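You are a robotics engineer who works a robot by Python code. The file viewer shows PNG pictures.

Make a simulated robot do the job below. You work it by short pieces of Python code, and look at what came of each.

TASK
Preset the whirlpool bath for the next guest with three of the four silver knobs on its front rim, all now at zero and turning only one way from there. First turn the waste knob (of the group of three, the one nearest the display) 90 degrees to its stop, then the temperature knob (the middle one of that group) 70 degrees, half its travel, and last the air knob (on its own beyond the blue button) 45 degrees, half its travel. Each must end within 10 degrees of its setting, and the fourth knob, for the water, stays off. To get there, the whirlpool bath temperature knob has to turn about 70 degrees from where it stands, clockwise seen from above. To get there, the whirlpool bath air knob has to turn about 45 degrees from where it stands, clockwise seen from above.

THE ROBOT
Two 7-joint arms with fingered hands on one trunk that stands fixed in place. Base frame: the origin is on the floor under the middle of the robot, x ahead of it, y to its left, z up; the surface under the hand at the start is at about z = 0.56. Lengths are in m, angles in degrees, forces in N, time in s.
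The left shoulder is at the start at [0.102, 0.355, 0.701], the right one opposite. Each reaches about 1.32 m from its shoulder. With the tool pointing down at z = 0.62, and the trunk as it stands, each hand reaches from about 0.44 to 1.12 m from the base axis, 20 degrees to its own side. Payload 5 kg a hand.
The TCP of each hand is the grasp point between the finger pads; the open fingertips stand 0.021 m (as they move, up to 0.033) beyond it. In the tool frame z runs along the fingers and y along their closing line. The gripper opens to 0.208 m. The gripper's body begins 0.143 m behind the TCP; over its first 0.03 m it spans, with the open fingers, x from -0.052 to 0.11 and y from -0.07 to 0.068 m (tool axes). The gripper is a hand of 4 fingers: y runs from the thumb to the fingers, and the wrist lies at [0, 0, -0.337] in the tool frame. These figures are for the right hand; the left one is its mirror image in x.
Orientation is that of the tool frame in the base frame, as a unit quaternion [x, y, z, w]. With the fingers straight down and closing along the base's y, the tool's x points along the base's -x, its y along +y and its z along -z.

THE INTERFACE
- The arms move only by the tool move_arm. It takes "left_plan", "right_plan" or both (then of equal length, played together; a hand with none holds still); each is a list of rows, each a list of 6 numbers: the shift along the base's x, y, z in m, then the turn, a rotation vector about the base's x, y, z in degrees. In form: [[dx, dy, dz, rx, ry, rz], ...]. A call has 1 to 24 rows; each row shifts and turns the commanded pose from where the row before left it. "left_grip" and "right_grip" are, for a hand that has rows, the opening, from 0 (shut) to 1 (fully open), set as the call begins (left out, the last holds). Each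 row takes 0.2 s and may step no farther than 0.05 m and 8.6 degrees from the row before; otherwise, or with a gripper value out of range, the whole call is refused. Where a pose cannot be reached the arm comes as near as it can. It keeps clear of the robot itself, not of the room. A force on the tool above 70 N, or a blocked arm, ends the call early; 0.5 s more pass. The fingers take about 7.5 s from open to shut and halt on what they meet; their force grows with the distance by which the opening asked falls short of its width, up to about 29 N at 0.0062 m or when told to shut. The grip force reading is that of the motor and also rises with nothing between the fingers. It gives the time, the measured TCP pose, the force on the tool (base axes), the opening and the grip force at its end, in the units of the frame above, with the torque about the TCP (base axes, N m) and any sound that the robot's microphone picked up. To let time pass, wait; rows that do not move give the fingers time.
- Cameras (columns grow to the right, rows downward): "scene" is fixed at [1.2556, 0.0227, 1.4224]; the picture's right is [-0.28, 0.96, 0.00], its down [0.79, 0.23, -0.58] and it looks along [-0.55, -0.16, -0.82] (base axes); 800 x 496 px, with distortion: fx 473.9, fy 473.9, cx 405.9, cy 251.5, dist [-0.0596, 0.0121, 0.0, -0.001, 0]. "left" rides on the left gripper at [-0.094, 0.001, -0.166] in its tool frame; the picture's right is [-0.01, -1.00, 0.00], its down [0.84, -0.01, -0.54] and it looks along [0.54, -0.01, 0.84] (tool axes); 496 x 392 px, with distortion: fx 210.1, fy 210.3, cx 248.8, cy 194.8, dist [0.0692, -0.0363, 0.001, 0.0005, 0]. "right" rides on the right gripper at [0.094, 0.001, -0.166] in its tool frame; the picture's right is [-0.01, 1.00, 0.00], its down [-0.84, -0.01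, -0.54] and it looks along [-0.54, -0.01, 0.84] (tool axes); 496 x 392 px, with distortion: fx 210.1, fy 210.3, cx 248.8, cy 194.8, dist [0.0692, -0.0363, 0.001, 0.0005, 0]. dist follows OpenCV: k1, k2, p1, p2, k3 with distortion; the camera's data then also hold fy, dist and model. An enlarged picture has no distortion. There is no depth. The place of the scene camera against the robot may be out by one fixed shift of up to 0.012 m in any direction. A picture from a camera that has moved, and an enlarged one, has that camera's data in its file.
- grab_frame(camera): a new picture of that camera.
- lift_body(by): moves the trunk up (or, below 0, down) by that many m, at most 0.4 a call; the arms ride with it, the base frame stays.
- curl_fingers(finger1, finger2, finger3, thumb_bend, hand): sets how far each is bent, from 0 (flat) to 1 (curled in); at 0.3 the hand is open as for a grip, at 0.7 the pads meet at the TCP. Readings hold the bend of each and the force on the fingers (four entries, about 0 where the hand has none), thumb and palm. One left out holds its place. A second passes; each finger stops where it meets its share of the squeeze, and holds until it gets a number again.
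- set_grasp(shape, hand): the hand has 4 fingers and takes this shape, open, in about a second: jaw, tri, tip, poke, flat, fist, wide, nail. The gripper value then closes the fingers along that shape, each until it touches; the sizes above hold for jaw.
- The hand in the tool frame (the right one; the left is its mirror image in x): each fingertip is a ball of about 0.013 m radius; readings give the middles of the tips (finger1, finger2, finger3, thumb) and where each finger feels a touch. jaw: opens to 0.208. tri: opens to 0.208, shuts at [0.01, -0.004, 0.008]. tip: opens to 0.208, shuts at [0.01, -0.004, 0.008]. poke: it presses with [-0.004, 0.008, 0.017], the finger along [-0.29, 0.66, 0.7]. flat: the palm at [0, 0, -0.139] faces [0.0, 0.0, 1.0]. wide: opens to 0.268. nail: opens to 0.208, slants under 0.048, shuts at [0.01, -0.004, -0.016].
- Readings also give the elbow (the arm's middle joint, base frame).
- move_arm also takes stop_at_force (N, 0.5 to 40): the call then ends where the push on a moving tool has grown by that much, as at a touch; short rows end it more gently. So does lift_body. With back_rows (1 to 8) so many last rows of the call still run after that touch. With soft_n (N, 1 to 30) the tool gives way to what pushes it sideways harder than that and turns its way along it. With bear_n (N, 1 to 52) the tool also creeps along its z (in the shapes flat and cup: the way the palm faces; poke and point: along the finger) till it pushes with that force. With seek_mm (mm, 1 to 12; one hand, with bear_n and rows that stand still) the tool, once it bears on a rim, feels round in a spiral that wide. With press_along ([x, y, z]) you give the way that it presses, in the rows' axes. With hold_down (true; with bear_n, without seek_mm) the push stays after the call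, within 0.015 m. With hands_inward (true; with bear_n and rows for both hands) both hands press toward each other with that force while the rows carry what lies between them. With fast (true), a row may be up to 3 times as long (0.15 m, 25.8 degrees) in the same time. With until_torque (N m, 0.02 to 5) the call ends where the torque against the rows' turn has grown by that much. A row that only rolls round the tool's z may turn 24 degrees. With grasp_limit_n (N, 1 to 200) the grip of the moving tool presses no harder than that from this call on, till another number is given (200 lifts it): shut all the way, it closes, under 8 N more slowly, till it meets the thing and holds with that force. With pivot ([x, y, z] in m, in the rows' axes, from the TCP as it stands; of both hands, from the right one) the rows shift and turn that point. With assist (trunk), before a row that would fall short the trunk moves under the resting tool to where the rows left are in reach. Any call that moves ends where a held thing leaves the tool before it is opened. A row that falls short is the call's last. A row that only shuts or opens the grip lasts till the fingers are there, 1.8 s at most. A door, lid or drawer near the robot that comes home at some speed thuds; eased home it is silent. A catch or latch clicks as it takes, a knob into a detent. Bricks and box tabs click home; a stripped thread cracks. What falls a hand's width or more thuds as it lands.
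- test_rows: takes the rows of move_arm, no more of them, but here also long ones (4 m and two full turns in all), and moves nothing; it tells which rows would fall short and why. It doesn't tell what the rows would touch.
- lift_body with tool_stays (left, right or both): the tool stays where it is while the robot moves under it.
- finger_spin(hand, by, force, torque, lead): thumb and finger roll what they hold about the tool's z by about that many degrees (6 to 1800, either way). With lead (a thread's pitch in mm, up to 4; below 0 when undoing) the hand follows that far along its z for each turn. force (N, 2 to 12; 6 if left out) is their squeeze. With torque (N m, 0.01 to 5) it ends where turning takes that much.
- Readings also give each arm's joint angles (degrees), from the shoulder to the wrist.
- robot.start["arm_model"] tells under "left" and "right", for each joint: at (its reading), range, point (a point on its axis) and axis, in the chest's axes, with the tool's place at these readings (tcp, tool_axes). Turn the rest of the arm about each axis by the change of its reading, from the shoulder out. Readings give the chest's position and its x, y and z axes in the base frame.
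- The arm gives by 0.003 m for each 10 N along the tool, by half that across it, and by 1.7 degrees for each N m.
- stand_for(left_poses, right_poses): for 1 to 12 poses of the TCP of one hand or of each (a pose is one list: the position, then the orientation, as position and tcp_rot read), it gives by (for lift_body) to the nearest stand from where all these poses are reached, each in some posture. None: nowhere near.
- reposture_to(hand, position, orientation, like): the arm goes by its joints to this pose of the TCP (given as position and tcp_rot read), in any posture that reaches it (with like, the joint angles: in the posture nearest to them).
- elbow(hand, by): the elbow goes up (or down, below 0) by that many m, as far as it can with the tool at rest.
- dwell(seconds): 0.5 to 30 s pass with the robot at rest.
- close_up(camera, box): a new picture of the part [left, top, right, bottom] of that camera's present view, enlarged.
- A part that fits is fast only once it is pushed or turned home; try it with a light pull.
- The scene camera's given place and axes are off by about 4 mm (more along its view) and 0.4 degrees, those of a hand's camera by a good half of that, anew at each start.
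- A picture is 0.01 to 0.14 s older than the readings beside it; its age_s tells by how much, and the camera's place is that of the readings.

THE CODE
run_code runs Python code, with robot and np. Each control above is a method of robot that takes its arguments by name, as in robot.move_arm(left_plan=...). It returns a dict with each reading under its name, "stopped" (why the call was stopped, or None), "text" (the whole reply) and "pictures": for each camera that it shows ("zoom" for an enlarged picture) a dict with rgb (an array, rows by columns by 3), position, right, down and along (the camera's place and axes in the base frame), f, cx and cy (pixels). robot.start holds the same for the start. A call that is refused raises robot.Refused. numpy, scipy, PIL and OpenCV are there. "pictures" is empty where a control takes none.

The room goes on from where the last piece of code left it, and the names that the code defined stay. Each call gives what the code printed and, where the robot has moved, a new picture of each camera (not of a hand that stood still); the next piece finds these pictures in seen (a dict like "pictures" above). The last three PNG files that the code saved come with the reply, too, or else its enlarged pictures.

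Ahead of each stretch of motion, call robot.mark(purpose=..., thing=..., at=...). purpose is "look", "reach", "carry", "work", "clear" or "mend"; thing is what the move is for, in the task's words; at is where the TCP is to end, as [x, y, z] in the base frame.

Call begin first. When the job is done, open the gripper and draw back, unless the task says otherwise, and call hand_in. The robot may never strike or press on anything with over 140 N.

Request:
begin()

```text
The code runs in /workdir/runs/start0.
time_s: 0.0
left_position: [0.5531, 0.1364, 0.8525]
left_tcp_rot: [0.09, 0.996, 0.001, 0.0]
left_wrist_force: [-0.4, 0.4, 0.5]
left_torque: [0.0, -0.01, 0.0]
left_width: 0.2081
left_grip_force: 0.1
left_shape: jaw
left_bend: [0.3, 0.3, 0.3, 0.3]
left_finger forces: [0.0, 0.0, 0.0, 0.0, 0.0, 0.0]
left_fingertips: [[-0.0292, 0.1173, 0.0081], [0.029, 0.1172, 0.0076], [0.0294, -0.1164, 0.0083], [-0.0295, -0.1173, 0.0083]]
left_joint angles: [142.2, 26.2, -71.2, 97.9, -52.5, 115.2, -14.9]
left_elbow: [0.4935, 0.5505, 0.9683]
right_position: [0.7965, -0.4877, 0.8321]
right_tcp_rot: [0.091, 0.996, 0.0, 0.0]
right_wrist_force: [0.5, -0.9, -0.2]
right_torque: [-0.01, -0.03, -0.01]
right_width: 0.2079
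right_grip_force: 0.1
right_shape: jaw
right_bend: [0.3, 0.3, 0.3, 0.3]
right_finger forces: [0.1, 0.1, 0.0, 0.1, 0.0, 0.0]
right_fingertips: [[0.029, 0.1162, 0.0087], [-0.0295, 0.1159, 0.0084], [-0.0302, -0.1158, 0.0085], [0.0294, -0.117, 0.0079]]
right_joint angles: [149.4, 41.8, -101.1, 69.5, -67.0, 115.2, 130.4]
right_elbow: [0.4134, -0.6663, 0.9563]
trunk travel left (down, up): [-0.086, 0.535]
chest position: [0.0835, 0.0006, 0.7078]
chest axes: [[0.944, 0.0, -0.3299], [0.0, 1.0, 0.0], [0.3299, 0.0, 0.944]]
at 0 s; pictures: scene, right, left
```

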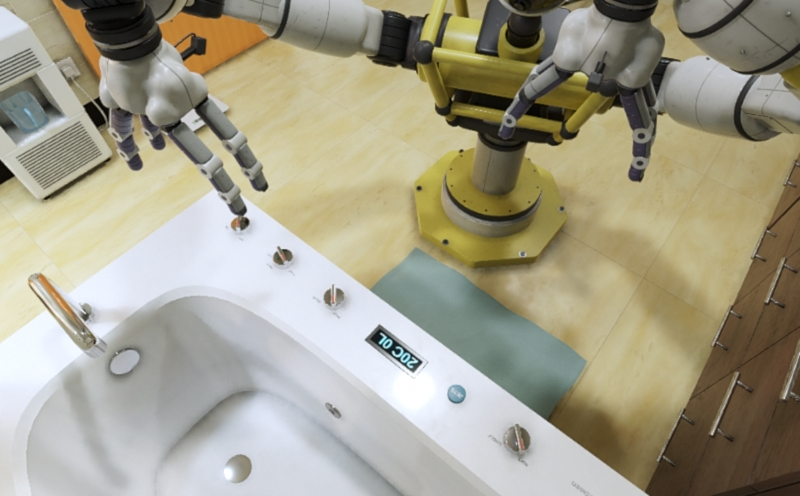

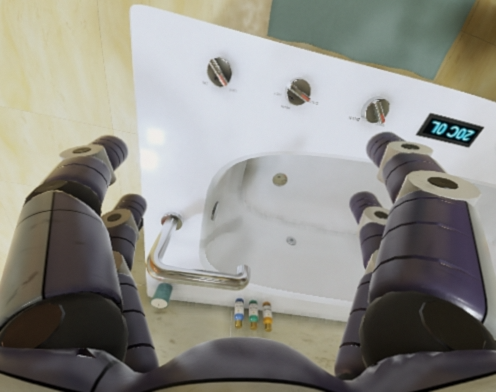

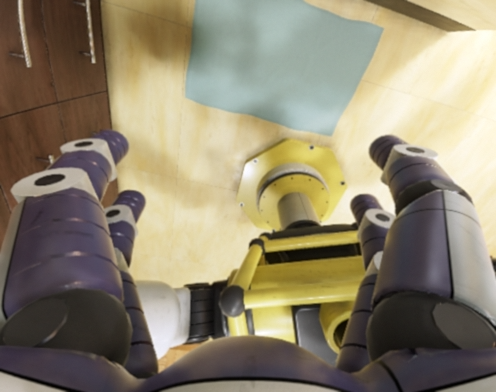

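```python
import numpy as np
from PIL import Image
print(robot.start.keys())
for k,p in robot.start['pictures'].items():
    print(k,{a:(b if a!='rgb' else b.shape) for a,b in p.items()})
print(robot.start['arm_model'])
Z={}
def cu(cam,box,name):
    r=robot.close_up(camera=cam,box=box)
    p=r['pictures']['zoom']; Z[name]=p
    Image.fromarray(p['rgb']).save(name+'.png')
    print(name,{a:(b if a!='rgb' else b.shape) for a,b in p.items()})
    return p
cu('scene',[210,190,370,330],'s_group')
cu('scene',[440,380,560,480],'s_air')
cu('right',[190,40,410,160],'r_group')
```

```text
dict_keys(['stopped', 'text', 'time_s', 'left_position', 'left_tcp_rot', 'left_wrist_force', 'left_torque', 'left_width', 'left_grip_force', 'left_shape', 'left_bend', 'left_finger forces', 'left_fingertips', 'left_joint angles', 'left_elbow', 'right_position', 'right_tcp_rot', 'right_wrist_force', 'right_torque', 'right_width', 'right_grip_force', 'right_shape', 'right_bend', 'right_finger forces', 'right_fingertips', 'right_joint angles', 'right_elbow', 'trunk travel left (down, up)', 'chest position', 'chest axes', 'pictures', 'arm_model'])
scene {'position': array([1.2556, 0.0227, 1.4224]), 'right': array([-0.279 ,  0.9603,  0.    ]), 'down': array([ 0.7855,  0.2283, -0.5752]), 'along': array([-0.5524, -0.1605, -0.818 ]), 'f': 473.9, 'cx': 405.9, 'cy': 251.5, 'fy': 473.9, 'dist': array([-0.0596,  0.0121,  0.    , -0.001 ,  0.    ]), 'model': 'radial', 'age_s': 0.078, 'rgb': (496, 800, 3)}
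right {'position': array([ 0.7059, -0.4703,  0.9997]), 'right': array([ 0.1946,  0.9809, -0.0012]), 'down': array([ 0.8271, -0.1635,  0.5378]), 'along': array([ 0.5273, -0.1056, -0.8431]), 'f': 210.1, 'cx': 248.8, 'cy': 194.8, 'fy': 210.3, 'dist': array([ 0.0692, -0.0363,  0.001 ,  0.0005,  0.    ]), 'model': 'radial', 'age_s': 0.041, 'rgb': (392, 496, 3)}
left {'position': array([0.6477, 0.1191, 1.0178]), 'right': array([-1.670e-01, -9.859e-01, -3.000e-04]), 'down': array([-0.8307,  0.1406,  0.5387]), 'along': array([-0.531 ,  0.0903, -0.8425]), 'f': 210.1, 'cx': 248.8, 'cy': 194.8, 'fy': 210.3, 'dist': array([ 0.0692, -0.0363,  0.001 ,  0.0005,  0.    ]), 'model': 'radial', 'age_s': 0.026, 'rgb': (392, 496, 3)}
{'left': {'at': [142.15, 26.18, -71.22, 97.92, -52.49, 115.16, -14.85], 'range': [[-66.0, 170.0], [-23.0, 147.0], [-147.0, 147.0], [2.0, 144.0], [-164.0, 164.0], [-115.0, 115.0], [-172.0, 172.0]], 'point': [[0.02, 0.2686, 0.0], [0.02, 0.3553, 0.0], [0.1042, 0.4228, 0.1083], [0.3007, 0.5486, 0.3807], [0.3099, 0.4246, 0.4734], [0.2863, 0.136, 0.6093], [0.3044, 0.136, 0.5574]], 'axis': [[0.0, -1.0, 0.0], [-0.7896, 0.0, 0.6136], [-0.5507, -0.4412, -0.7086], [0.8347, -0.2889, -0.4688], [0.0738, 0.9023, -0.4248], [0.9412, 0.0779, 0.3289], [-0.3299, 0.0002, 0.944]], 'slides': [False, False, False, False, False, False, False], 'tcp': [0.3975, 0.136, 0.291], 'tool_axes': [[-0.9285, 0.1803, -0.3245], [0.1702, 0.9836, 0.0593], [0.3299, -0.0002, -0.944]]}, 'right': {'at': [149.36, 41.84, -101.09, 69.53, -66.99, 115.16, 130.36], 'range': [[-66.0, 170.0], [-23.0, 147.0], [-147.0, 147.0], [2.0, 144.0], [-164.0, 164.0], [-115.0, 115.0], [-172.0, 172.0]], 'point': [[0.02, -0.2686, 0.0], [0.02, -0.3553, 0.0], [0.0781, -0.4573, 0.098], [0.2321, -0.6681, 0.3439], [0.3292, -0.6328,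 0.4596], [0.5212, -0.4883, 0.6707], [0.5393, -0.4883, 0.6187]], 'axis': [[0.0, -1.0, 0.0], [0.8604, 0.0, -0.5096], [0.3797, -0.6671, 0.641], [-0.7789, 0.1433, 0.6105], [0.6003, 0.4517, 0.66], [-0.4713, 0.8665, -0.1644], [0.3296, 0.0001, -0.9441]], 'slides': [False, False, False, False, False, False, False], 'tcp': [0.6323, -0.4883, 0.3524], 'tool_axes': [[-0.9286, 0.1808, -0.3241], [0.1706, 0.9835, 0.0597], [0.3296, 0.0001, -0.9441]]}}
s_group {'position': array([1.2556, 0.0227, 1.4224]), 'right': array([-0.279 ,  0.9603,  0.    ]), 'down': array([ 0.7855,  0.2283, -0.5752]), 'along': array([-0.5524, -0.1605, -0.818 ]), 'f': 1672.1, 'cx': 812.4, 'cy': 219.0, 'age_s': 0.078, 'rgb': (499, 800, 3)}
s_air {'position': array([1.2556, 0.0227, 1.4224]), 'right': array([-0.279 ,  0.9603,  0.    ]), 'down': array([ 0.7855,  0.2283, -0.5752]), 'along': array([-0.5524, -0.1605, -0.818 ]), 'f': 2272.2, 'cx': -59.8, 'cy': -619.1, 'age_s': 0.078, 'rgb': (499, 800, 3)}
r_group {'position': array([ 0.7059, -0.4703,  0.9997]), 'right': array([ 0.1946,  0.9809, -0.0012]), 'down': array([ 0.8271, -0.1635,  0.5378]), 'along': array([ 0.5273, -0.1056, -0.8431]), 'f': 484.3, 'cx': 134.7, 'cy': 406.7, 'age_s': 0.041, 'rgb': (388, 496, 3)}
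at 0 s; pictures: s_group.png, s_air.png, r_group.png
```

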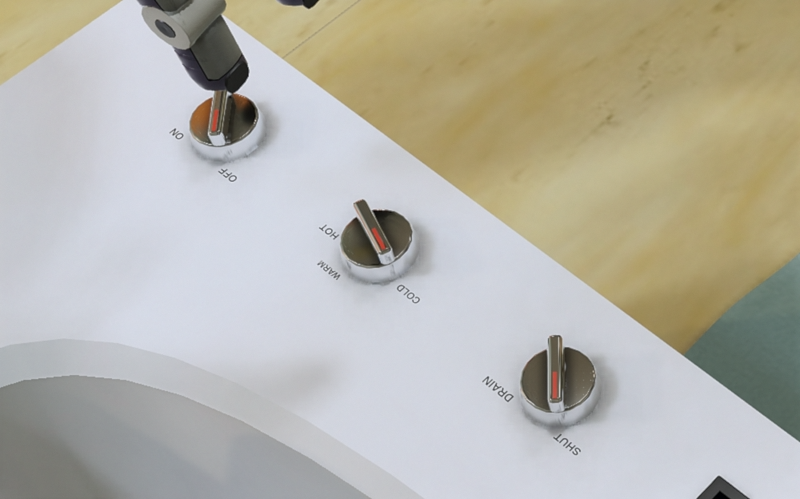

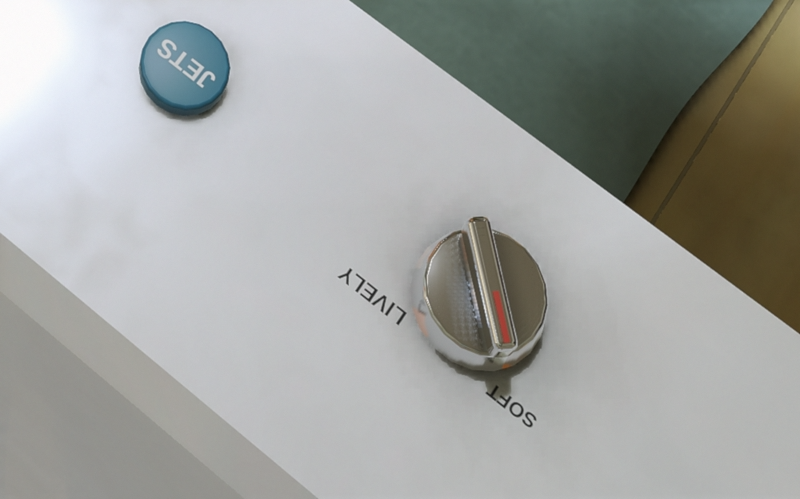

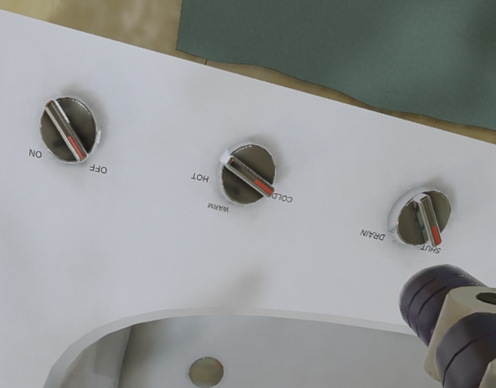

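```python
cu('scene',[294,272,374,322],'s_waste')
cu('scene',[243,232,323,282],'s_temp')
cu('scene',[476,415,556,465],'s_air2')
```

```text
s_waste {'position': array([1.2556, 0.0227, 1.4224]), 'right': array([-0.279 ,  0.9603,  0.    ]), 'down': array([ 0.7855,  0.2283, -0.5752]), 'along': array([-0.5524, -0.1605, -0.818 ]), 'f': 4707.5, 'cx': 1116.3, 'cy': -204.0, 'age_s': 0.078, 'rgb': (499, 800, 3)}
s_temp {'position': array([1.2556, 0.0227, 1.4224]), 'right': array([-0.279 ,  0.9603,  0.    ]), 'down': array([ 0.7855,  0.2283, -0.5752]), 'along': array([-0.5524, -0.1605, -0.818 ]), 'f': 4685.0, 'cx': 1620.3, 'cy': 194.7, 'age_s': 0.078, 'rgb': (499, 800, 3)}
s_air2 {'position': array([1.2556, 0.0227, 1.4224]), 'right': array([-0.279 ,  0.9603,  0.    ]), 'down': array([ 0.7855,  0.2283, -0.5752]), 'along': array([-0.5524, -0.1605, -0.818 ]), 'f': 4499.8, 'cx': -662.9, 'cy': -1566.2, 'age_s': 0.078, 'rgb': (499, 800, 3)}
at 0 s; pictures: s_waste.png, s_temp.png, s_air2.png
```

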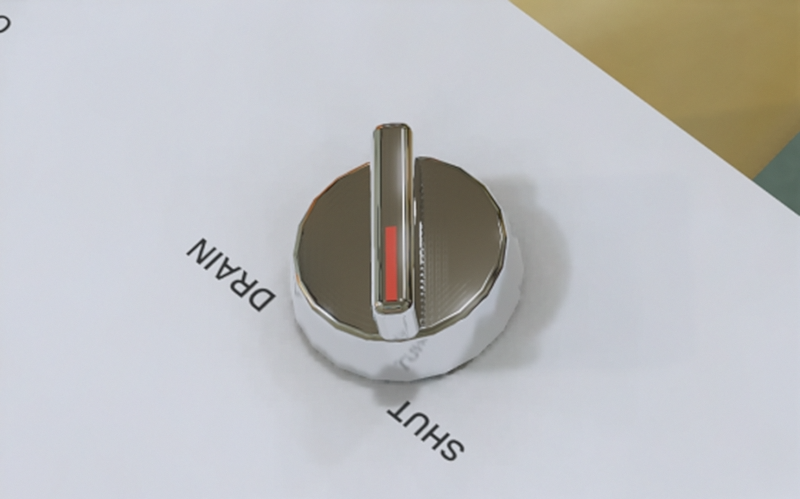

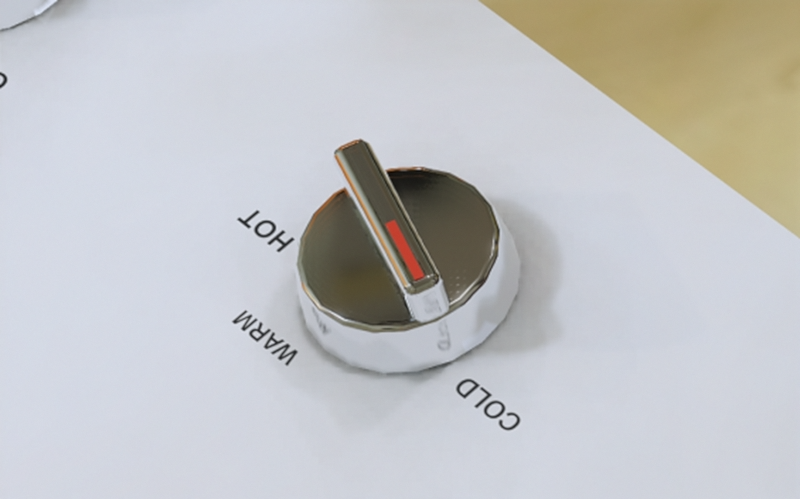

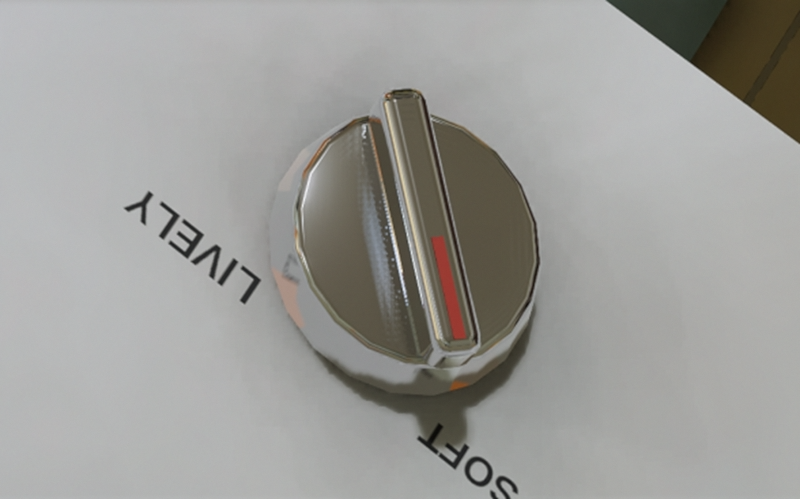

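```python
cu('right',[341,82,411,138],'r_waste')
cu('right',[264,65,334,121],'r_temp')
cu('right',[185,45,255,101],'r_water')
```

```text
r_waste {'position': array([ 0.7059, -0.4703,  0.9997]), 'right': array([ 0.1946,  0.9809, -0.0012]), 'down': array([ 0.8271, -0.1635,  0.5378]), 'along': array([ 0.5273, -0.1056, -0.8431]), 'f': 1481.3, 'cx': -624.6, 'cy': 777.0, 'age_s': 0.041, 'rgb': (388, 496, 3)}
r_temp {'position': array([ 0.7059, -0.4703,  0.9997]), 'right': array([ 0.1946,  0.9809, -0.0012]), 'down': array([ 0.8271, -0.1635,  0.5378]), 'along': array([ 0.5273, -0.1056, -0.8431]), 'f': 1491.7, 'cx': -102.4, 'cy': 903.4, 'age_s': 0.041, 'rgb': (388, 496, 3)}
r_water {'position': array([ 0.7059, -0.4703,  0.9997]), 'right': array([ 0.1946,  0.9809, -0.0012]), 'down': array([ 0.8271, -0.1635,  0.5378]), 'along': array([ 0.5273, -0.1056, -0.8431]), 'f': 1510.3, 'cx': 451.5, 'cy': 1051.6, 'age_s': 0.041, 'rgb': (388, 496, 3)}
at 0 s; pictures: r_waste.png, r_temp.png, r_water.png
```

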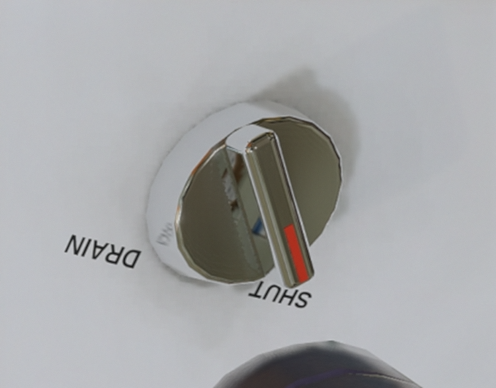

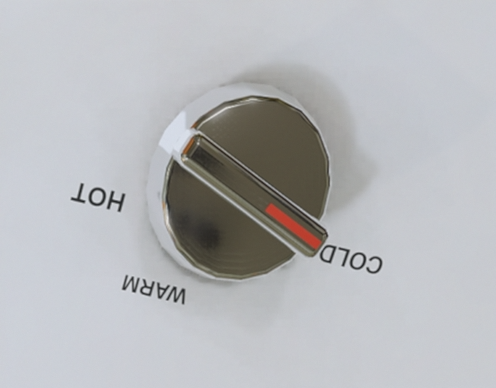

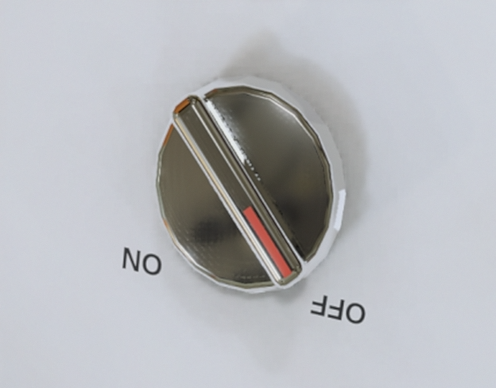

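```python
np.set_printoptions(precision=4,suppress=True)
def ray(p,u,v):
    d=p['along']+p['right']*(u-p['cx'])/p['f']+p['down']*(v-p['cy'])/p.get('fy',p['f'])
    return np.array(p['position']),d/np.linalg.norm(d)
def tri(*obs):
    A=np.zeros((3,3));b=np.zeros(3);R=[]
    for n,u,v in obs:
        o,d=ray(Z[n],u,v);M=np.eye(3)-np.outer(d,d);A+=M;b+=M@o;R.append((o,M))
    x=np.linalg.solve(A,b)
    return x,[round(float(np.linalg.norm(M@(x-o))),4) for o,M in R]
def onz(n,u,v,z):
    o,d=ray(Z[n],u,v);return o+d*(z-o[2])/d[2]
def proj(p,X):
    d=np.array(X)-p['position'];z=d@p['along']
    return np.array([p['cx']+p['f']*(d@p['right'])/z,p['cy']+p.get('fy',p['f'])*(d@p['down'])/z])
print('waste red in',tri(('s_waste',391.5,227),('r_waste',289,227)))
print('waste red out',tri(('s_waste',391.5,300),('r_waste',304,281)))
print('temp red in',tri(('s_temp',391,221),('r_temp',269,208)))
print('temp red out',tri(('s_temp',418,279),('r_temp',319,245)))
print('DRAIN D',tri(('s_waste',262,300),('r_waste',131,260)))
print('DRAIN N',tri(('s_waste',200,251),('r_waste',74,245)))
print('SHUT S',tri(('s_waste',453,450),('r_waste',305,299)))
print('HOT O',tri(('s_temp',267,231),('r_temp',99,198)))
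print('COLD C',tri(('s_temp',509,420),('r_temp',375,265)))
print('WARM W',tri(('s_temp',286,354),('r_temp',177,295)))
```

```text
waste red in (array([ 0.8386, -0.2515,  0.5923]), [0.0002, 0.0002])
waste red out (array([ 0.8541, -0.2455,  0.5918]), [0.0002, 0.0002])
temp red in (array([ 0.7767, -0.3912,  0.5948]), [0.0006, 0.0006])
temp red out (array([ 0.7881, -0.3795,  0.5938]), [0.001, 0.001])
DRAIN D (array([ 0.8484, -0.2798,  0.5649]), [0.0, 0.0])
DRAIN N (array([ 0.8411, -0.2963,  0.5652]), [0.0003, 0.0003])
SHUT S (array([ 0.8696, -0.2296,  0.5645]), [0.0001, 0.0001])
HOT O (array([ 0.7706, -0.43  ,  0.5671]), [0.001, 0.001])
COLD C (array([ 0.8014, -0.3586,  0.5667]), [0.0007, 0.0007])
WARM W (array([ 0.7989, -0.4121,  0.5665]), [0.0011, 0.0011])
at 0 s; pictures: none, as the robot has not moved
```

```python
from scipy.optimize import least_squares
def circ(n,pts,z):
    P=np.array([onz(n,u,v,z)[:2] for u,v in pts])
    r=least_squares(lambda q:np.linalg.norm(P-q[:2],axis=1)-q[2],[*P.mean(0),0.02])
    return r.x,np.abs(r.fun).max()
def ang(a,b):
    d=b-a;return np.degrees(np.arctan2(d[1],d[0]))
D={'s_waste':[(294,255),(305,210),(335,178),(450,162),(485,186),(507,236),(497,279),(466,316),(425,336),(349,333),(312,304)],
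's_temp':[(298,262),(311,216),(333,192),(420,167),(470,185),(499,224),(493,266),(462,304),(380,331),(335,320),(308,294)],
's_air2':[(295,215),(305,166),(335,130),(470,128),(515,166),(539,230),(532,295),(500,339),(385,360),(338,320),(305,270)]}
B={'s_waste':[(391,124),(394,313)],'s_temp':[(347,143),(424,290)],'s_air2':[(402,91),(459,354)]}
Rr={'s_waste':[(391.5,227),(391.5,300)],'s_temp':[(391,221),(418,279)],'s_air2':[(438,237),(459,339)]}
for n in D:
    for z in (0.577,0.580,0.583):
        print(n,z,circ(n,D[n],z))
    a,b=[onz(n,*q,0.5915) for q in B[n]]
    print('bar',(a+b)/2,np.linalg.norm(a-b),ang(a,b))
    a,b=[onz(n,*q,0.5925) for q in Rr[n]]
    print('red',a,b,ang(a,b))
print('base waste',circ('s_waste',[(296,325),(320,356),(360,376),(410,382),(455,370),(495,341),(520,295)],0.565))
print('base air',circ('s_air2',[(268,230),(280,300),(315,355),(370,388),(430,395),(490,378),(275,185)],0.565))
print('bar width',np.linalg.norm(onz('s_waste',372,220,.59)-onz('s_waste',414,220,.59)),np.linalg.norm(onz('s_air2',408,225,.59)-onz('s_air2',453,215,.59)))
for z in (0.577,0.580,0.583):
    print('r_waste',z,circ('r_waste',[(176,226),(186,185),(210,150),(290,117),(325,135),(342,172),(335,210),(260,280),(220,284),(188,263)],z))
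    print('r_temp',z,circ('r_temp',[(162,195),(172,235),(200,267),(235,280),(270,272),(328,200),(328,155),(305,117),(255,96),(215,110)],z))
```

```text
s_waste 0.577 (array([ 0.8345, -0.253 ,  0.0219]), np.float64(0.0003273498980625629))
s_waste 0.58 (array([ 0.836 , -0.2521,  0.0218]), np.float64(0.0003261882589684628))
s_waste 0.583 (array([ 0.8375, -0.2511,  0.0217]), np.float64(0.0003250266198376178))
bar [ 0.8359 -0.2523  0.5915] 0.044350470408245996 22.042292791047224
red [ 0.8386 -0.2513  0.5925] [ 0.8543 -0.2452  0.5925] 21.26549987834007
s_temp 0.577 (array([ 0.7729, -0.3961,  0.0219]), np.float64(0.00044363768422569366))
s_temp 0.58 (array([ 0.7746, -0.3946,  0.0218]), np.float64(0.00044206338451112034))
s_temp 0.583 (array([ 0.7763, -0.3931,  0.0217]), np.float64(0.0004404890847837552))
bar [ 0.7743 -0.3952  0.5915] 0.044784696543446856 46.380648108977724
red [ 0.7758 -0.3928  0.5925] [ 0.7881 -0.3809  0.5925] 44.2711900378502
s_air2 0.577 (array([1.0094, 0.1529, 0.022 ]), np.float64(0.000986440188453435))
s_air2 0.58 (array([1.0103, 0.1524, 0.0219]), np.float64(0.0009829396907643922))
s_air2 0.583 (array([1.0112, 0.1519, 0.0218]), np.float64(0.000979439193029126))
bar [1.0108 0.1524 0.5915] 0.04451129406949711 21.18082260918456
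red [1.0135 0.154  0.5925] [1.0294 0.16   0.5925] 20.501721596585597
base waste (array([ 0.8353, -0.2529,  0.0243]), np.float64(0.00029509282978733634))
base air (array([1.0101, 0.1526, 0.0245]), np.float64(0.0004404073875502873))
bar width 0.008538301587551433 0.008364366943584677
r_waste 0.577 (array([ 0.8356, -0.2525,  0.0215]), np.float64(0.0003640818955009152))
r_temp 0.577 (array([ 0.7742, -0.3927,  0.0213]), np.float64(0.00046544645298179227))
r_waste 0.58 (array([ 0.8347, -0.254 ,  0.0213]), np.float64(0.0003614979217987195))
r_temp 0.58 (array([ 0.7737, -0.3932,  0.0211]), np.float64(0.00046214307148895184))
r_waste 0.583 (array([ 0.8338, -0.2556,  0.0212]), np.float64(0.0003589139480777055))
r_temp 0.583 (array([ 0.7732, -0.3938,  0.021 ]), np.float64(0.00045883969000218294))
at 0 s; pictures: none, as the robot has not moved
```

```python
from scipy.spatial.transform import Rotation as Rot
K={'waste':np.array([0.8357,-0.2527]),'temp':np.array([0.774,-0.394]),'air':np.array([1.0105,0.1524])}
st=robot.start
def yaw(q):
    x=-Rot.from_quat(q).as_matrix()[:,0];return np.degrees(np.arctan2(x[1],x[0]))
pr=np.array(st['right_position']);pl=np.array(st['left_position'])
yr=yaw(st['right_tcp_rot']);yl=yaw(st['left_tcp_rot']);print(yr,yl)
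for y0 in (21.6,111.6,201.6):
    d=np.r_[K['waste'],0.66]-pr
    rows=[[*d,0,0,y0-yr],[0,0,-0.06,0,0,0],[0,0,0,0,0,-45],[0,0,0,0,0,-25],[0,0,0,0,0,-22]]
    try: print(y0,robot.test_rows(right_plan=rows)['text'])
    except Exception as e: print(y0,e)
d=np.r_[K['air'],0.66]-pl
print('left air',robot.test_rows(left_plan=[[*d,0,0,21.6-yl],[0,0,-0.06,0,0,0],[0,0,0,0,0,-50]])['text'])
d=np.r_[K['waste'],0.66]-pl
print('left waste',robot.test_rows(left_plan=[[*d,0,0,21.6-yl],[0,0,-0.06,0,0,0],[0,0,0,0,0,-92]])['text'])
cu('scene',[180,140,290,225],'f1')
cu('right',[340,120,460,240],'f2')
cu('scene',[480,40,700,190],'f3')
```

```text
-10.440723277224473 -10.326603359152525
21.6 right hand would fall short: row 5 (row 5: joint 3, 7 at its end (1 is at the shoulder); short by 0.002 m and 20.0 degrees; another posture of the arm reaches the last pose; with assist the robot looks for a place from which the rows are in reach)
right fingertips at the last pose, as now bent (base frame): [[0.935, -0.187, 0.591], [0.955, -0.242, 0.591], [0.736, -0.32, 0.591], [0.716, -0.265, 0.592]]
111.6 every row is in reach
right fingertips at the last pose, as now bent (base frame): [[0.77, -0.154, 0.591], [0.824, -0.134, 0.591], [0.902, -0.353, 0.591], [0.848, -0.373, 0.592]]
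201.6 every row is in reach
right fingertips at the last pose, as now bent (base frame): [[0.736, -0.32, 0.591], [0.717, -0.265, 0.591], [0.935, -0.187, 0.591], [0.956, -0.241, 0.592]]
left air every row is in reach
left fingertips at the last pose, as now bent (base frame): [[1.093, 0.241, 0.591], [1.042, 0.269, 0.591], [0.931, 0.063, 0.591], [0.982, 0.035, 0.591]]
left waste left hand would fall short: row 1, 2, 3 (row 1: the arm would meet the robot's body; short by 0.106 m and 7.0 degrees; no clear posture reaches the last pose from here; it does with the tool turned by [-6.0, -14.0, 0.0] degrees about the base axes; with assist the robot looks for a place from which the rows are in reach)
left fingertips at the last pose, as now bent (base frame): [[0.957, -0.241, 0.591], [0.938, -0.187, 0.591], [0.717, -0.265, 0.591], [0.737, -0.32, 0.591]]
f1 {'position': array([1.2556, 0.0227, 1.4224]), 'right': array([-0.279 ,  0.9603,  0.    ]), 'down': array([ 0.7855,  0.2283, -0.5752]), 'along': array([-0.5524, -0.1605, -0.818 ]), 'f': 2732.1, 'cx': 1395.8, 'cy': 652.6, 'age_s': 0.078, 'rgb': (499, 800, 3)}
f2 {'position': array([ 0.7059, -0.4703,  0.9997]), 'right': array([ 0.1946,  0.9809, -0.0012]), 'down': array([ 0.8271, -0.1635,  0.5378]), 'along': array([ 0.5273, -0.1056, -0.8431]), 'f': 691.1, 'cx': -235.5, 'cy': 241.6, 'age_s': 0.041, 'rgb': (388, 496, 3)}
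f3 {'position': array([1.2556, 0.0227, 1.4224]), 'right': array([-0.279 ,  0.9603,  0.    ]), 'down': array([ 0.7855,  0.2283, -0.5752]), 'along': array([-0.5524, -0.1605, -0.818 ]), 'f': 1504.1, 'cx': -201.7, 'cy': 694.9, 'age_s': 0.078, 'rgb': (499, 800, 3)}
at 0 s; pictures: scene, f1.png, f2.png, f3.png
```

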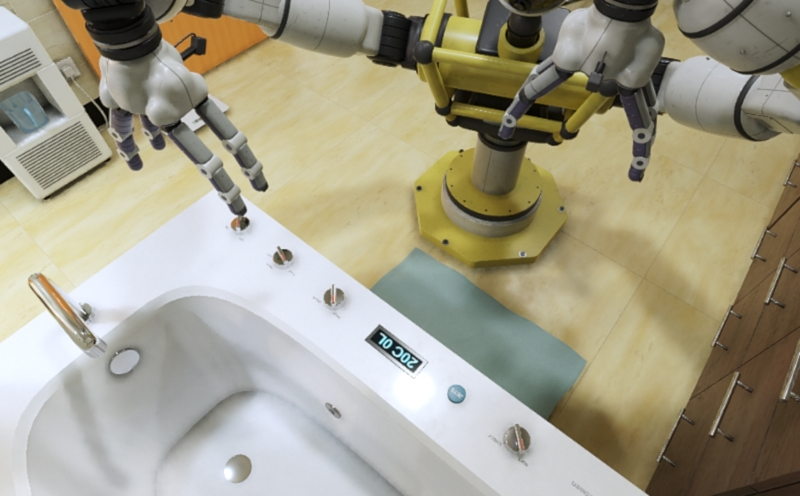

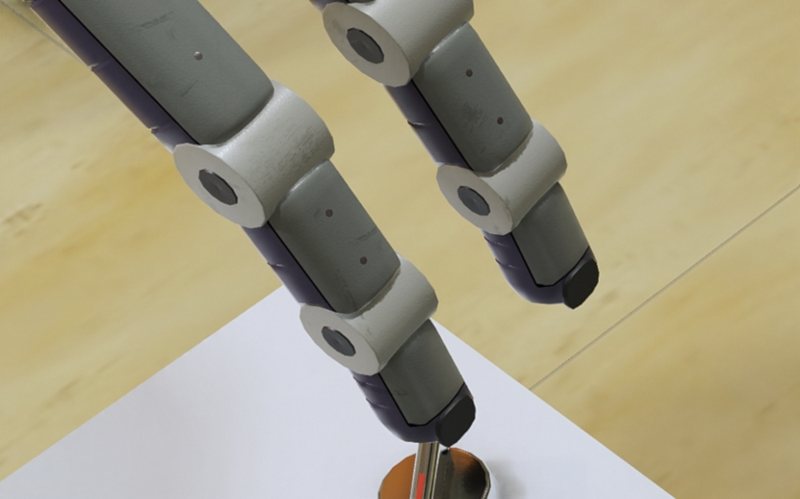

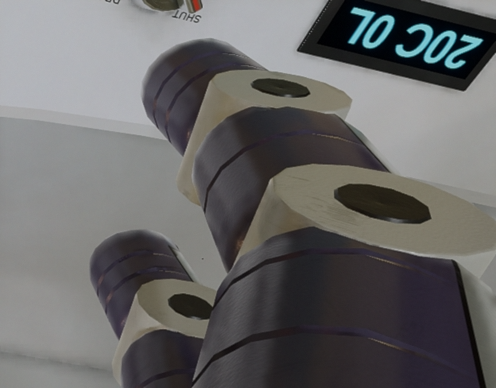

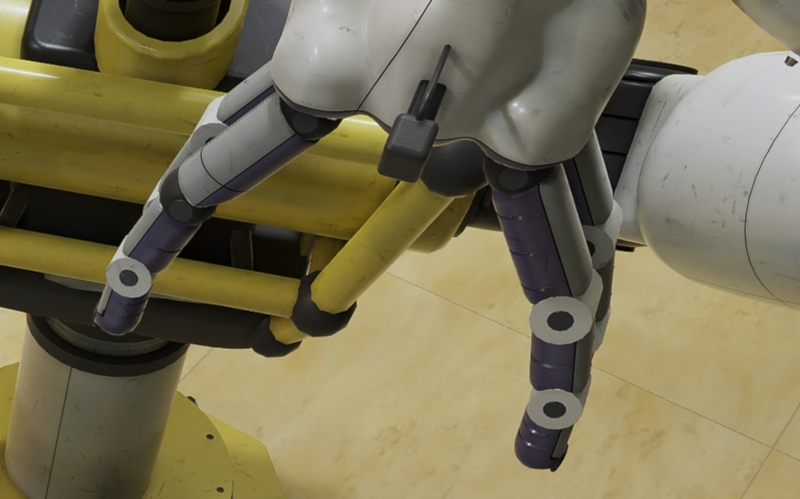

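```python
def Rtool(psi):
    return (Rot.from_euler('z',psi,degrees=True)*Rot.from_quat([0,1,0,0]))
off={'right':np.array([0.01,-0.004,0]),'left':np.array([-0.01,-0.004,0])}
def tcp_for(hand,xy,z,psi):
    return np.r_[xy,z]-Rtool(psi).apply(off[hand])
robot.mark(purpose='reach',thing='waste knob',at=[float(v) for v in tcp_for('right',K['waste'],0.603,201.6)])
r=robot.set_grasp(shape='tip',hand='right')
print(r['text'])
```

```text
time_s: 0.9
left_position: [0.5531, 0.1364, 0.8524]
left_tcp_rot: [0.09, 0.996, 0.001, 0.0]
left_wrist_force: [0.5, 0.3, 0.4]
left_torque: [-0.01, -0.01, -0.02]
left_width: 0.2081
left_grip_force: 0.1
left_shape: jaw
left_bend: [0.3, 0.3, 0.3, 0.3]
left_finger forces: [0.0, 0.0, 0.0, 0.0, 0.1, 0.0]
left_fingertips: [[-0.0292, 0.1173, 0.0081], [0.029, 0.1172, 0.0076], [0.0294, -0.1164, 0.0083], [-0.0295, -0.1173, 0.0083]]
left_joint angles: [142.2, 26.2, -71.2, 97.9, -52.5, 115.2, -14.9]
left_elbow: [0.4935, 0.5505, 0.9683]
right_position: [0.7965, -0.4877, 0.832]
right_tcp_rot: [0.091, 0.996, 0.0, 0.0]
right_wrist_force: [0.0, 0.4, 0.6]
right_torque: [0.02, 0.04, -0.01]
right_width: 0.2079
right_grip_force: 0.2
right_shape: tip
right_bend: [0.3, 0.3, 0.3, 0.3]
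right_finger forces: [0.0, 0.0, 0.0, 0.0, 0.0, 0.1]
right_fingertips: [[0.029, 0.1162, 0.0087], [-0.0295, 0.1159, 0.0084], [-0.0302, -0.1158, 0.0085], [0.0294, -0.117, 0.0079]]
right_joint angles: [149.4, 41.8, -101.1, 69.5, -67.0, 115.2, 130.4]
right_elbow: [0.4134, -0.6663, 0.9563]
trunk travel left (down, up): [-0.086, 0.535]
chest position: [0.0836, 0.0006, 0.7077]
chest axes: [[0.944, 0.0, -0.3299], [0.0, 1.0, 0.0], [0.3299, 0.0, 0.944]]
at 1 s; pictures: scene
```

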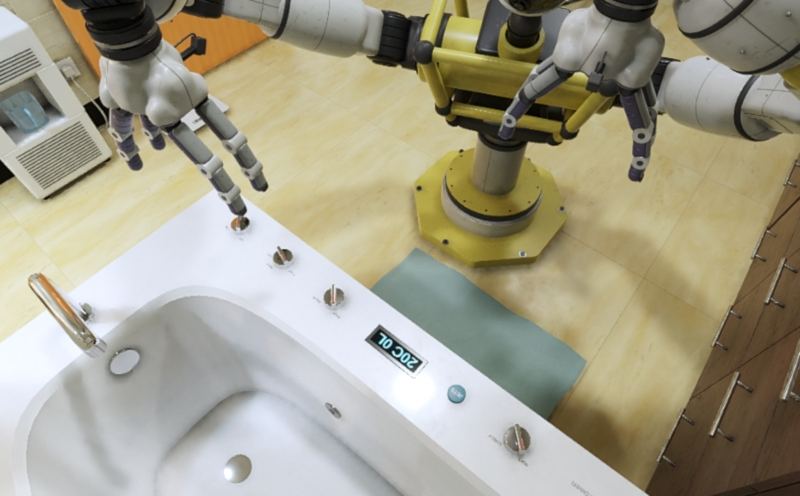

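```python
def show(r,h):
    print('t',r['time_s'],'stopped:',r['stopped'])
    for k in ('position','wrist_force','torque','width','grip_force','finger forces','fingertips','joint angles'):
        print(' ',k,r[h+'_'+k])
    R=Rot.from_quat(r[h+'_tcp_rot']);print('  yaw',round(yaw(r[h+'_tcp_rot']),2),'z axis',R.as_matrix()[:,2])
    print('  tips base',(R.apply(np.array(r[h+'_fingertips']))+r[h+'_position']).round(4).tolist())
    for l in r['text'].split('\n'):
        if not l.startswith(('left_','right_','time_s','trunk travel','chest')) or 'touch' in l: print('  |',l)
def line(d,dyaw,n):
    return [[float(x) for x in (*(np.array(d)/n),0,0,dyaw/n)] for _ in range(n)]
tgt=tcp_for('right',K['waste'],0.665,190)
rows=line(tgt-np.array(r['right_position']),190-yr,24)
t=robot.test_rows(right_plan=rows)['text'];print(t)
if t.startswith('every'):
    r=robot.move_arm(right_plan=rows,right_grip=0.03/0.208)
    show(r,'right')
```

```text
every row is in reach
right fingertips at the last pose, as now bent (base frame): [[0.877, -0.367, 0.655], [0.819, -0.377, 0.655], [0.779, -0.149, 0.655], [0.836, -0.138, 0.656]]
t 6.4 stopped: None
  position [0.8277, -0.2586, 0.6631]
  wrist_force [0.2, 0.7, -0.1]
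  torque [0.01, 0.0, 0.03]
  width 0.0285
  grip_force 0.2
  finger forces [0.0, 0.0, 0.0, 0.0, 0.0, 0.0]
  fingertips [[0.029, 0.0265, 0.0078], [-0.0288, 0.0269, 0.0083], [-0.0286, -0.0269, 0.0085], [0.0291, -0.0261, 0.0085]]
  joint angles [133.0, 32.0, -91.9, 81.9, -71.5, 103.2, -48.4]
  yaw -169.79 z axis [ 0.0022 -0.0018 -1.    ]
  tips base [[0.861, -0.2796, 0.6554], [0.8041, -0.2902, 0.6548], [0.7948, -0.2372, 0.6545], [0.8517, -0.2278, 0.6546]]
  | right joints allow a turn about the tool's z of: [240.0, -120.0]
at 6 s; pictures: scene, right
```

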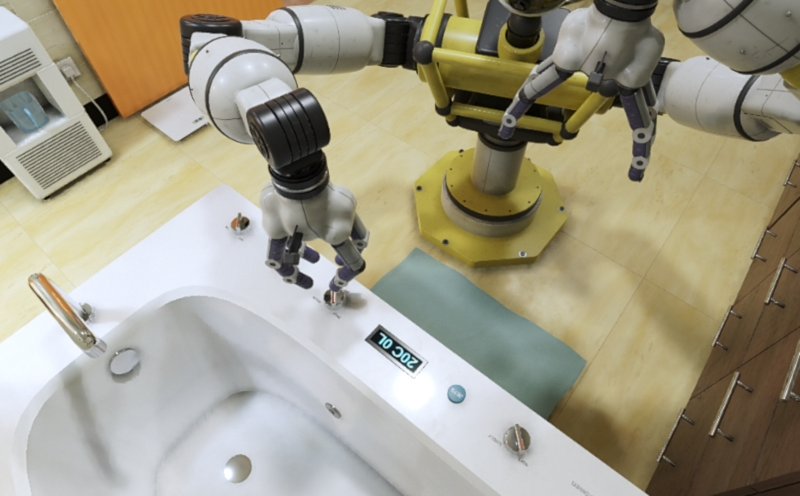

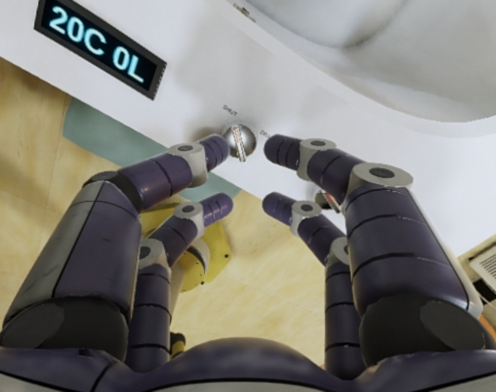

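```python
cu('right',[200,100,290,172],'r_waste2')
cu('scene',[270,235,380,320],'s_hand')
R=Rot.from_quat(r['right_tcp_rot']);T=R.apply(np.array(r['right_fingertips']))+r['right_position']
import cv2
def overlay(name,T=None,knob=None,scale=2):
    p=Z[name];im=cv2.resize(p['rgb'],None,fx=scale,fy=scale,interpolation=cv2.INTER_CUBIC).copy()
    def P(X): return (proj(p,X)+0.5)*scale-0.5
    if T is not None:
        for t in T:
            d=t-p['position'];d/=np.linalg.norm(d);a=np.cross(d,[0,0,1.]);a/=np.linalg.norm(a);b=np.cross(d,a)
            pts=np.array([P(t+0.013*(a*np.cos(s)+b*np.sin(s))) for s in np.linspace(0,6.283,40)])
            cv2.polylines(im,[pts.round().astype(np.int32)],True,(0,255,0),1)
    if knob is not None:
        x,y,z0,a=knob;a=np.radians(a)
        for rad,h in((0.0243,0),(0.0218,0.014)):
            pts=np.array([P([x+rad*np.cos(s),y+rad*np.sin(s),z0+h]) for s in np.linspace(0,6.283,60)])
            cv2.polylines(im,[pts.round().astype(np.int32)],True,(0,120,255),1)
        u=np.array([np.cos(a),np.sin(a),0]);v=np.array([-u[1],u[0],0]);c=np.array([x,y,z0+0.027])
        pts=np.array([P(c+0.0222*i*u+0.0042*j*v) for i,j in((1,1),(1,-1),(-1,-1),(-1,1))])
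        cv2.polylines(im,[pts.round().astype(np.int32)],True,(255,0,255),1)
    Image.fromarray(im).save(name+'.png')
overlay('r_waste2',T,(*K['waste'],0.565,21.6))
overlay('s_hand',T,(*K['waste'],0.565,21.6),1.5)
```

```text
r_waste2 {'position': array([ 0.9202, -0.2432,  0.8309]), 'right': array([ 0.1601, -0.9871,  0.0008]), 'down': array([-0.8319, -0.1345,  0.5384]), 'along': array([-0.5313, -0.0869, -0.8427]), 'f': 1148.1, 'cx': 268.4, 'cy': 511.9, 'age_s': 0.03, 'rgb': (388, 496, 3)}
s_hand {'position': array([1.2556, 0.0227, 1.4224]), 'right': array([-0.279 ,  0.9603,  0.    ]), 'down': array([ 0.7855,  0.2283, -0.5752]), 'along': array([-0.5524, -0.1605, -0.818 ]), 'f': 2767.8, 'cx': 874.5, 'cy': 96.7, 'age_s': 0.101, 'rgb': (499, 800, 3)}
at 6 s; pictures: r_waste2.png, s_hand.png
```

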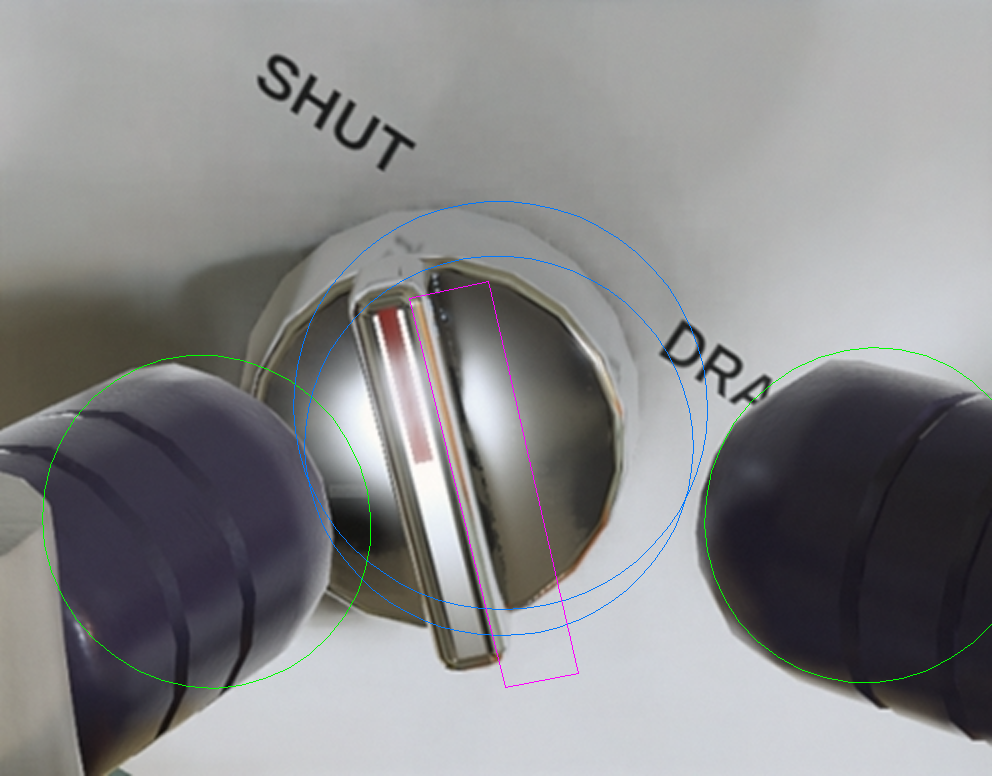

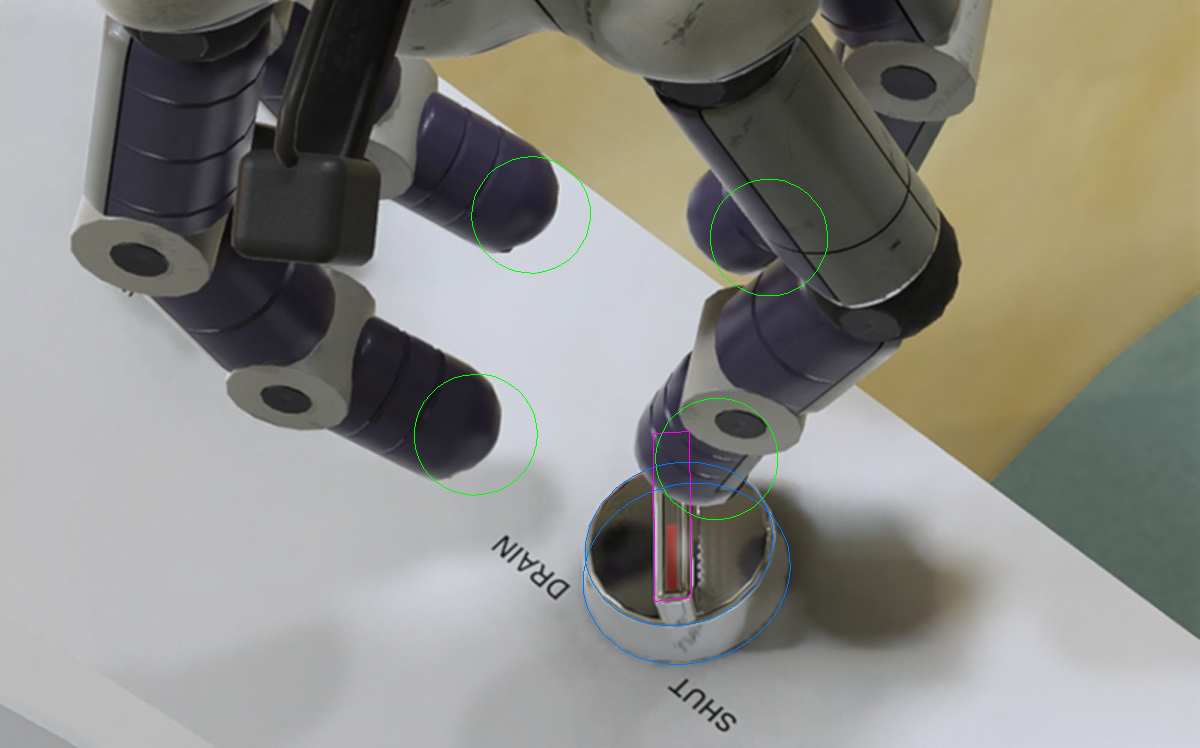

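```python
def us(pts,s): return [((u+.5)/s-.5,(v+.5)/s-.5) for u,v in pts]
tipobs=[('s_hand',T[0],us([(462,366),(484,378),(496,397),(500.5,418),(494,443),(478,461)],1.5)),
('s_hand',T[1],us([(540,153),(552,172),(558,195),(552,220),(535,238),(515,246)],1.5)),
('s_hand',T[2],us([(709,170),(693,190),(687,215),(694,245),(712,265),(740,273)],1.5)),
('s_hand',T[3],us([(640,418),(635,445),(643,472),(660,490),(690,503)],1.5)),
('r_waste2',T[0],us([(830,361),(775,390),(722,432),(700,490),(698,540),(712,585),(735,622)],2)),
('r_waste2',T[3],us([(175,365),(230,385),(290,430),(322,490),(333,545),(322,595),(290,635)],2))]
def h2(u,v): return us([(u,v)],2)[0]
PT={'w_in':[('s_waste',391.5,227),('r_waste',289,227),('r_waste2',*h2(423,462))],
'w_out':[('s_waste',391.5,300),('r_waste',304,281),('r_waste2',*h2(388,310))],
'w_mid':[('s_waste',392.5,217),('r_waste',280,211),('r_waste2',*h2(427,475))],
't_in':[('s_temp',391,221),('r_temp',269,208)],
't_out':[('s_temp',418,279),('r_temp',319,245)],
't_mid':[('s_temp',385.5,215),('r_temp',254,197)],
'D':[('s_waste',262,300),('r_waste',131,260),('r_waste2',*h2(684,348))],
'S':[('s_waste',453,450),('r_waste',305,299),('r_waste2',*h2(280,78))],
'U':[('s_waste',418,424),('r_waste',274,294),('r_waste2',*h2(353,123))],
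'O':[('s_temp',267,231),('r_temp',99,198)],
'C':[('s_temp',509,420),('r_temp',375,265)],
'W':[('s_temp',286,354),('r_temp',177,295)]}
flat=['D','S','U','O','C','W']
def corr(p,c):
    A=np.array([p['right'],p['down'],p['along']]).T
    A2=A@Rot.from_rotvec(c[3:]).as_matrix()
    q=dict(p);q['position']=p['position']+A@c[:3];q['right'],q['down'],q['along']=A2.T
    return q
names=list(PT)
def res(x):
    C={'s':x[:6],'r':x[6:12]};rho=x[12];z0=x[13];h=x[14];X=x[15:].reshape(-1,3);o=[]
    cams={n:corr(Z[n],C[n[0]]) for n in ('s_waste','s_temp','s_hand','r_waste','r_temp','r_waste2')}
    for n,Xi in zip(names,X):
        for c,u,v in PT[n]:
            oo,d=ray(cams[c],u,v);o+=list(np.cross(d,Xi-oo)/0.0004)
        o.append((Xi[2]-z0-(0 if n in flat else h))/0.0002)
    for c,t,pts in tipobs:
        for u,v in pts:
            oo,d=ray(cams[c],u,v);o.append((np.linalg.norm(np.cross(d,t-oo))-rho)/0.001)
    o+=list(x[:3]/0.007)+list(x[3:6]/np.radians(0.3))+list(x[6:9]/0.002)+list(x[9:12]/np.radians(0.2))
    return np.array(o)
x0=np.r_[np.zeros(12),0.012,0.565,0.027,np.array([tri(*PT[n])[0] for n in names]).ravel()]
s=least_squares(res,x0,x_scale=0.001)
x=s.x;sd=np.sqrt(np.diag(np.linalg.inv(s.jac.T@s.jac)))
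print('cost',s.cost,len(s.fun));print('scene',x[:3],np.degrees(x[3:6]));print('hand',x[6:9],np.degrees(x[9:12]));print('rho,z0,h',x[12:15],sd[12:15])
for n,Xi,e in zip(names,x[15:].reshape(-1,3),sd[15:].reshape(-1,3)):print(n,Xi,e)
CS,CR=x[:6].copy(),x[6:12].copy();z0=x[13];H=x[14]
for n in D:
    Z[n+'c']=corr(Z[n],CS)
    a,b=[onz(n+'c',*q,z0+H-0.001) for q in B[n]]
    print(n,circ(n+'c',D[n],z0+0.014)[0],(a+b)/2,ang(a,b))
Z['r2c']=corr(Z['r_waste2'],CR)
for hh in (0.012,0.014,0.016):print(hh,circ('r2c',us([(258,385),(290,325),(335,288),(450,260),(520,284),(585,338),(620,410),(622,470),(606,535),(570,580),(520,607),(400,622),(345,602)],2),z0+hh))
```

```text
cost 28.493312531109996 151
scene [0.0045 0.0041 0.0079] [-0.0196  0.0212  0.0791]
hand [ 0.0016  0.0005 -0.0006] [ 0.3056  0.1118 -0.1687]
rho,z0,h [0.0119 0.5594 0.0266] [0.0002 0.0012 0.0004]
w_in [ 0.8377 -0.246   0.5862] [0.0004 0.0004 0.001 ]
w_out [ 0.8533 -0.2401  0.5861] [0.0004 0.0004 0.001 ]
w_mid [ 0.8348 -0.2473  0.5858] [0.0004 0.0004 0.001 ]
t_in [ 0.7754 -0.3869  0.5861] [0.0004 0.0004 0.001 ]
t_out [ 0.787  -0.375   0.5861] [0.0004 0.0004 0.001 ]
t_mid [ 0.7729 -0.3898  0.5859] [0.0004 0.0004 0.001 ]
D [ 0.8474 -0.2747  0.5594] [0.0004 0.0003 0.0012]
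S [ 0.8689 -0.2243  0.5594] [0.0005 0.0004 0.0012]
U [ 0.8655 -0.2332  0.5594] [0.0005 0.0004 0.0012]
O [ 0.7692 -0.4261  0.5594] [0.0005 0.0004 0.0012]
C [ 0.8003 -0.3539  0.5594] [0.0004 0.0004 0.0012]
W [ 0.7978 -0.4078  0.5594] [0.0004 0.0004 0.0012]
s_waste [ 0.8348 -0.2471  0.0218] [ 0.8347 -0.2472  0.585 ] 21.963471027453075
s_temp [ 0.7733 -0.3892  0.0217] [ 0.7731 -0.3896  0.585 ] 46.303978569598925
s_air2 [1.0092 0.156  0.0218] [1.0097 0.1561 0.585 ] 21.108243695889804
0.012 (array([ 0.8337, -0.2477,  0.0217]), np.float64(0.0004427546219900498))
0.014 (array([ 0.8344, -0.2476,  0.0215]), np.float64(0.00043935258730209634))
0.016 (array([ 0.835 , -0.2476,  0.0213]), np.float64(0.00043595055264583973))
at 6 s; pictures: none, as the robot has not moved
```

```python
K={'waste':np.array([0.8347,-0.2473]),'temp':np.array([0.7731,-0.3896]),'air':np.array([1.0095,0.156])}
ZG=0.585
robot.mark(purpose='reach',thing='waste knob',at=[*map(float,K['waste']),ZG])
def wrap(a): return (a+180)%360-180
def descend(r,h,xy,z,psi):
    d=np.r_[xy,z]-np.array(r[h+'_position']);dy=wrap(psi-yaw(r[h+'_tcp_rot']))
    wz=np.array([.2,.24,.22,.16,.11,.07]);wx=np.array([.35,.35,.25,.05,0,0])
    return [[float(v) for v in (d[0]*a,d[1]*a,d[2]*b,0,0,dy*a)] for a,b in zip(wx,wz)]
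r=robot.move_arm(right_plan=descend(r,'right',K['waste'],ZG,201.6))
show(r,'right')
cu('right',[180,120,320,230],'r_w3');
```

```text
t 8.0 stopped: None
  position [0.8345, -0.2482, 0.5854]
  wrist_force [1.0, 0.1, 0.3]
  torque [0.02, 0.0, -0.01]
  width 0.0285
  grip_force 0.0
  finger forces [0.1, 0.0, 0.1, 0.0, 0.0, 0.1]
  fingertips [[0.029, 0.0265, 0.0078], [-0.0288, 0.0269, 0.0083], [-0.0286, -0.0269, 0.0085], [0.0291, -0.0261, 0.0085]]
  joint angles [127.9, 32.3, -92.9, 85.0, -74.9, 98.7, -57.9]
  yaw -158.91 z axis [-0.0012 -0.0043 -1.    ]
  tips base [[0.8711, -0.2625, 0.5776], [0.8173, -0.2837, 0.5773], [0.7981, -0.2334, 0.5769], [0.8522, -0.2134, 0.5767]]
  | right joints allow a turn about the tool's z of: [250.0, -110.0]
r_w3 {'position': array([ 0.9246, -0.2152,  0.7513]), 'right': array([ 0.3476, -0.9376,  0.0023]), 'down': array([-0.7885, -0.291 ,  0.5419]), 'along': array([-0.5075, -0.1903, -0.8404]), 'f': 745.9, 'cx': 243.8, 'cy': 263.2, 'age_s': 0.049, 'rgb': (388, 496, 3)}
at 8 s; pictures: scene, right, r_w3.png
```

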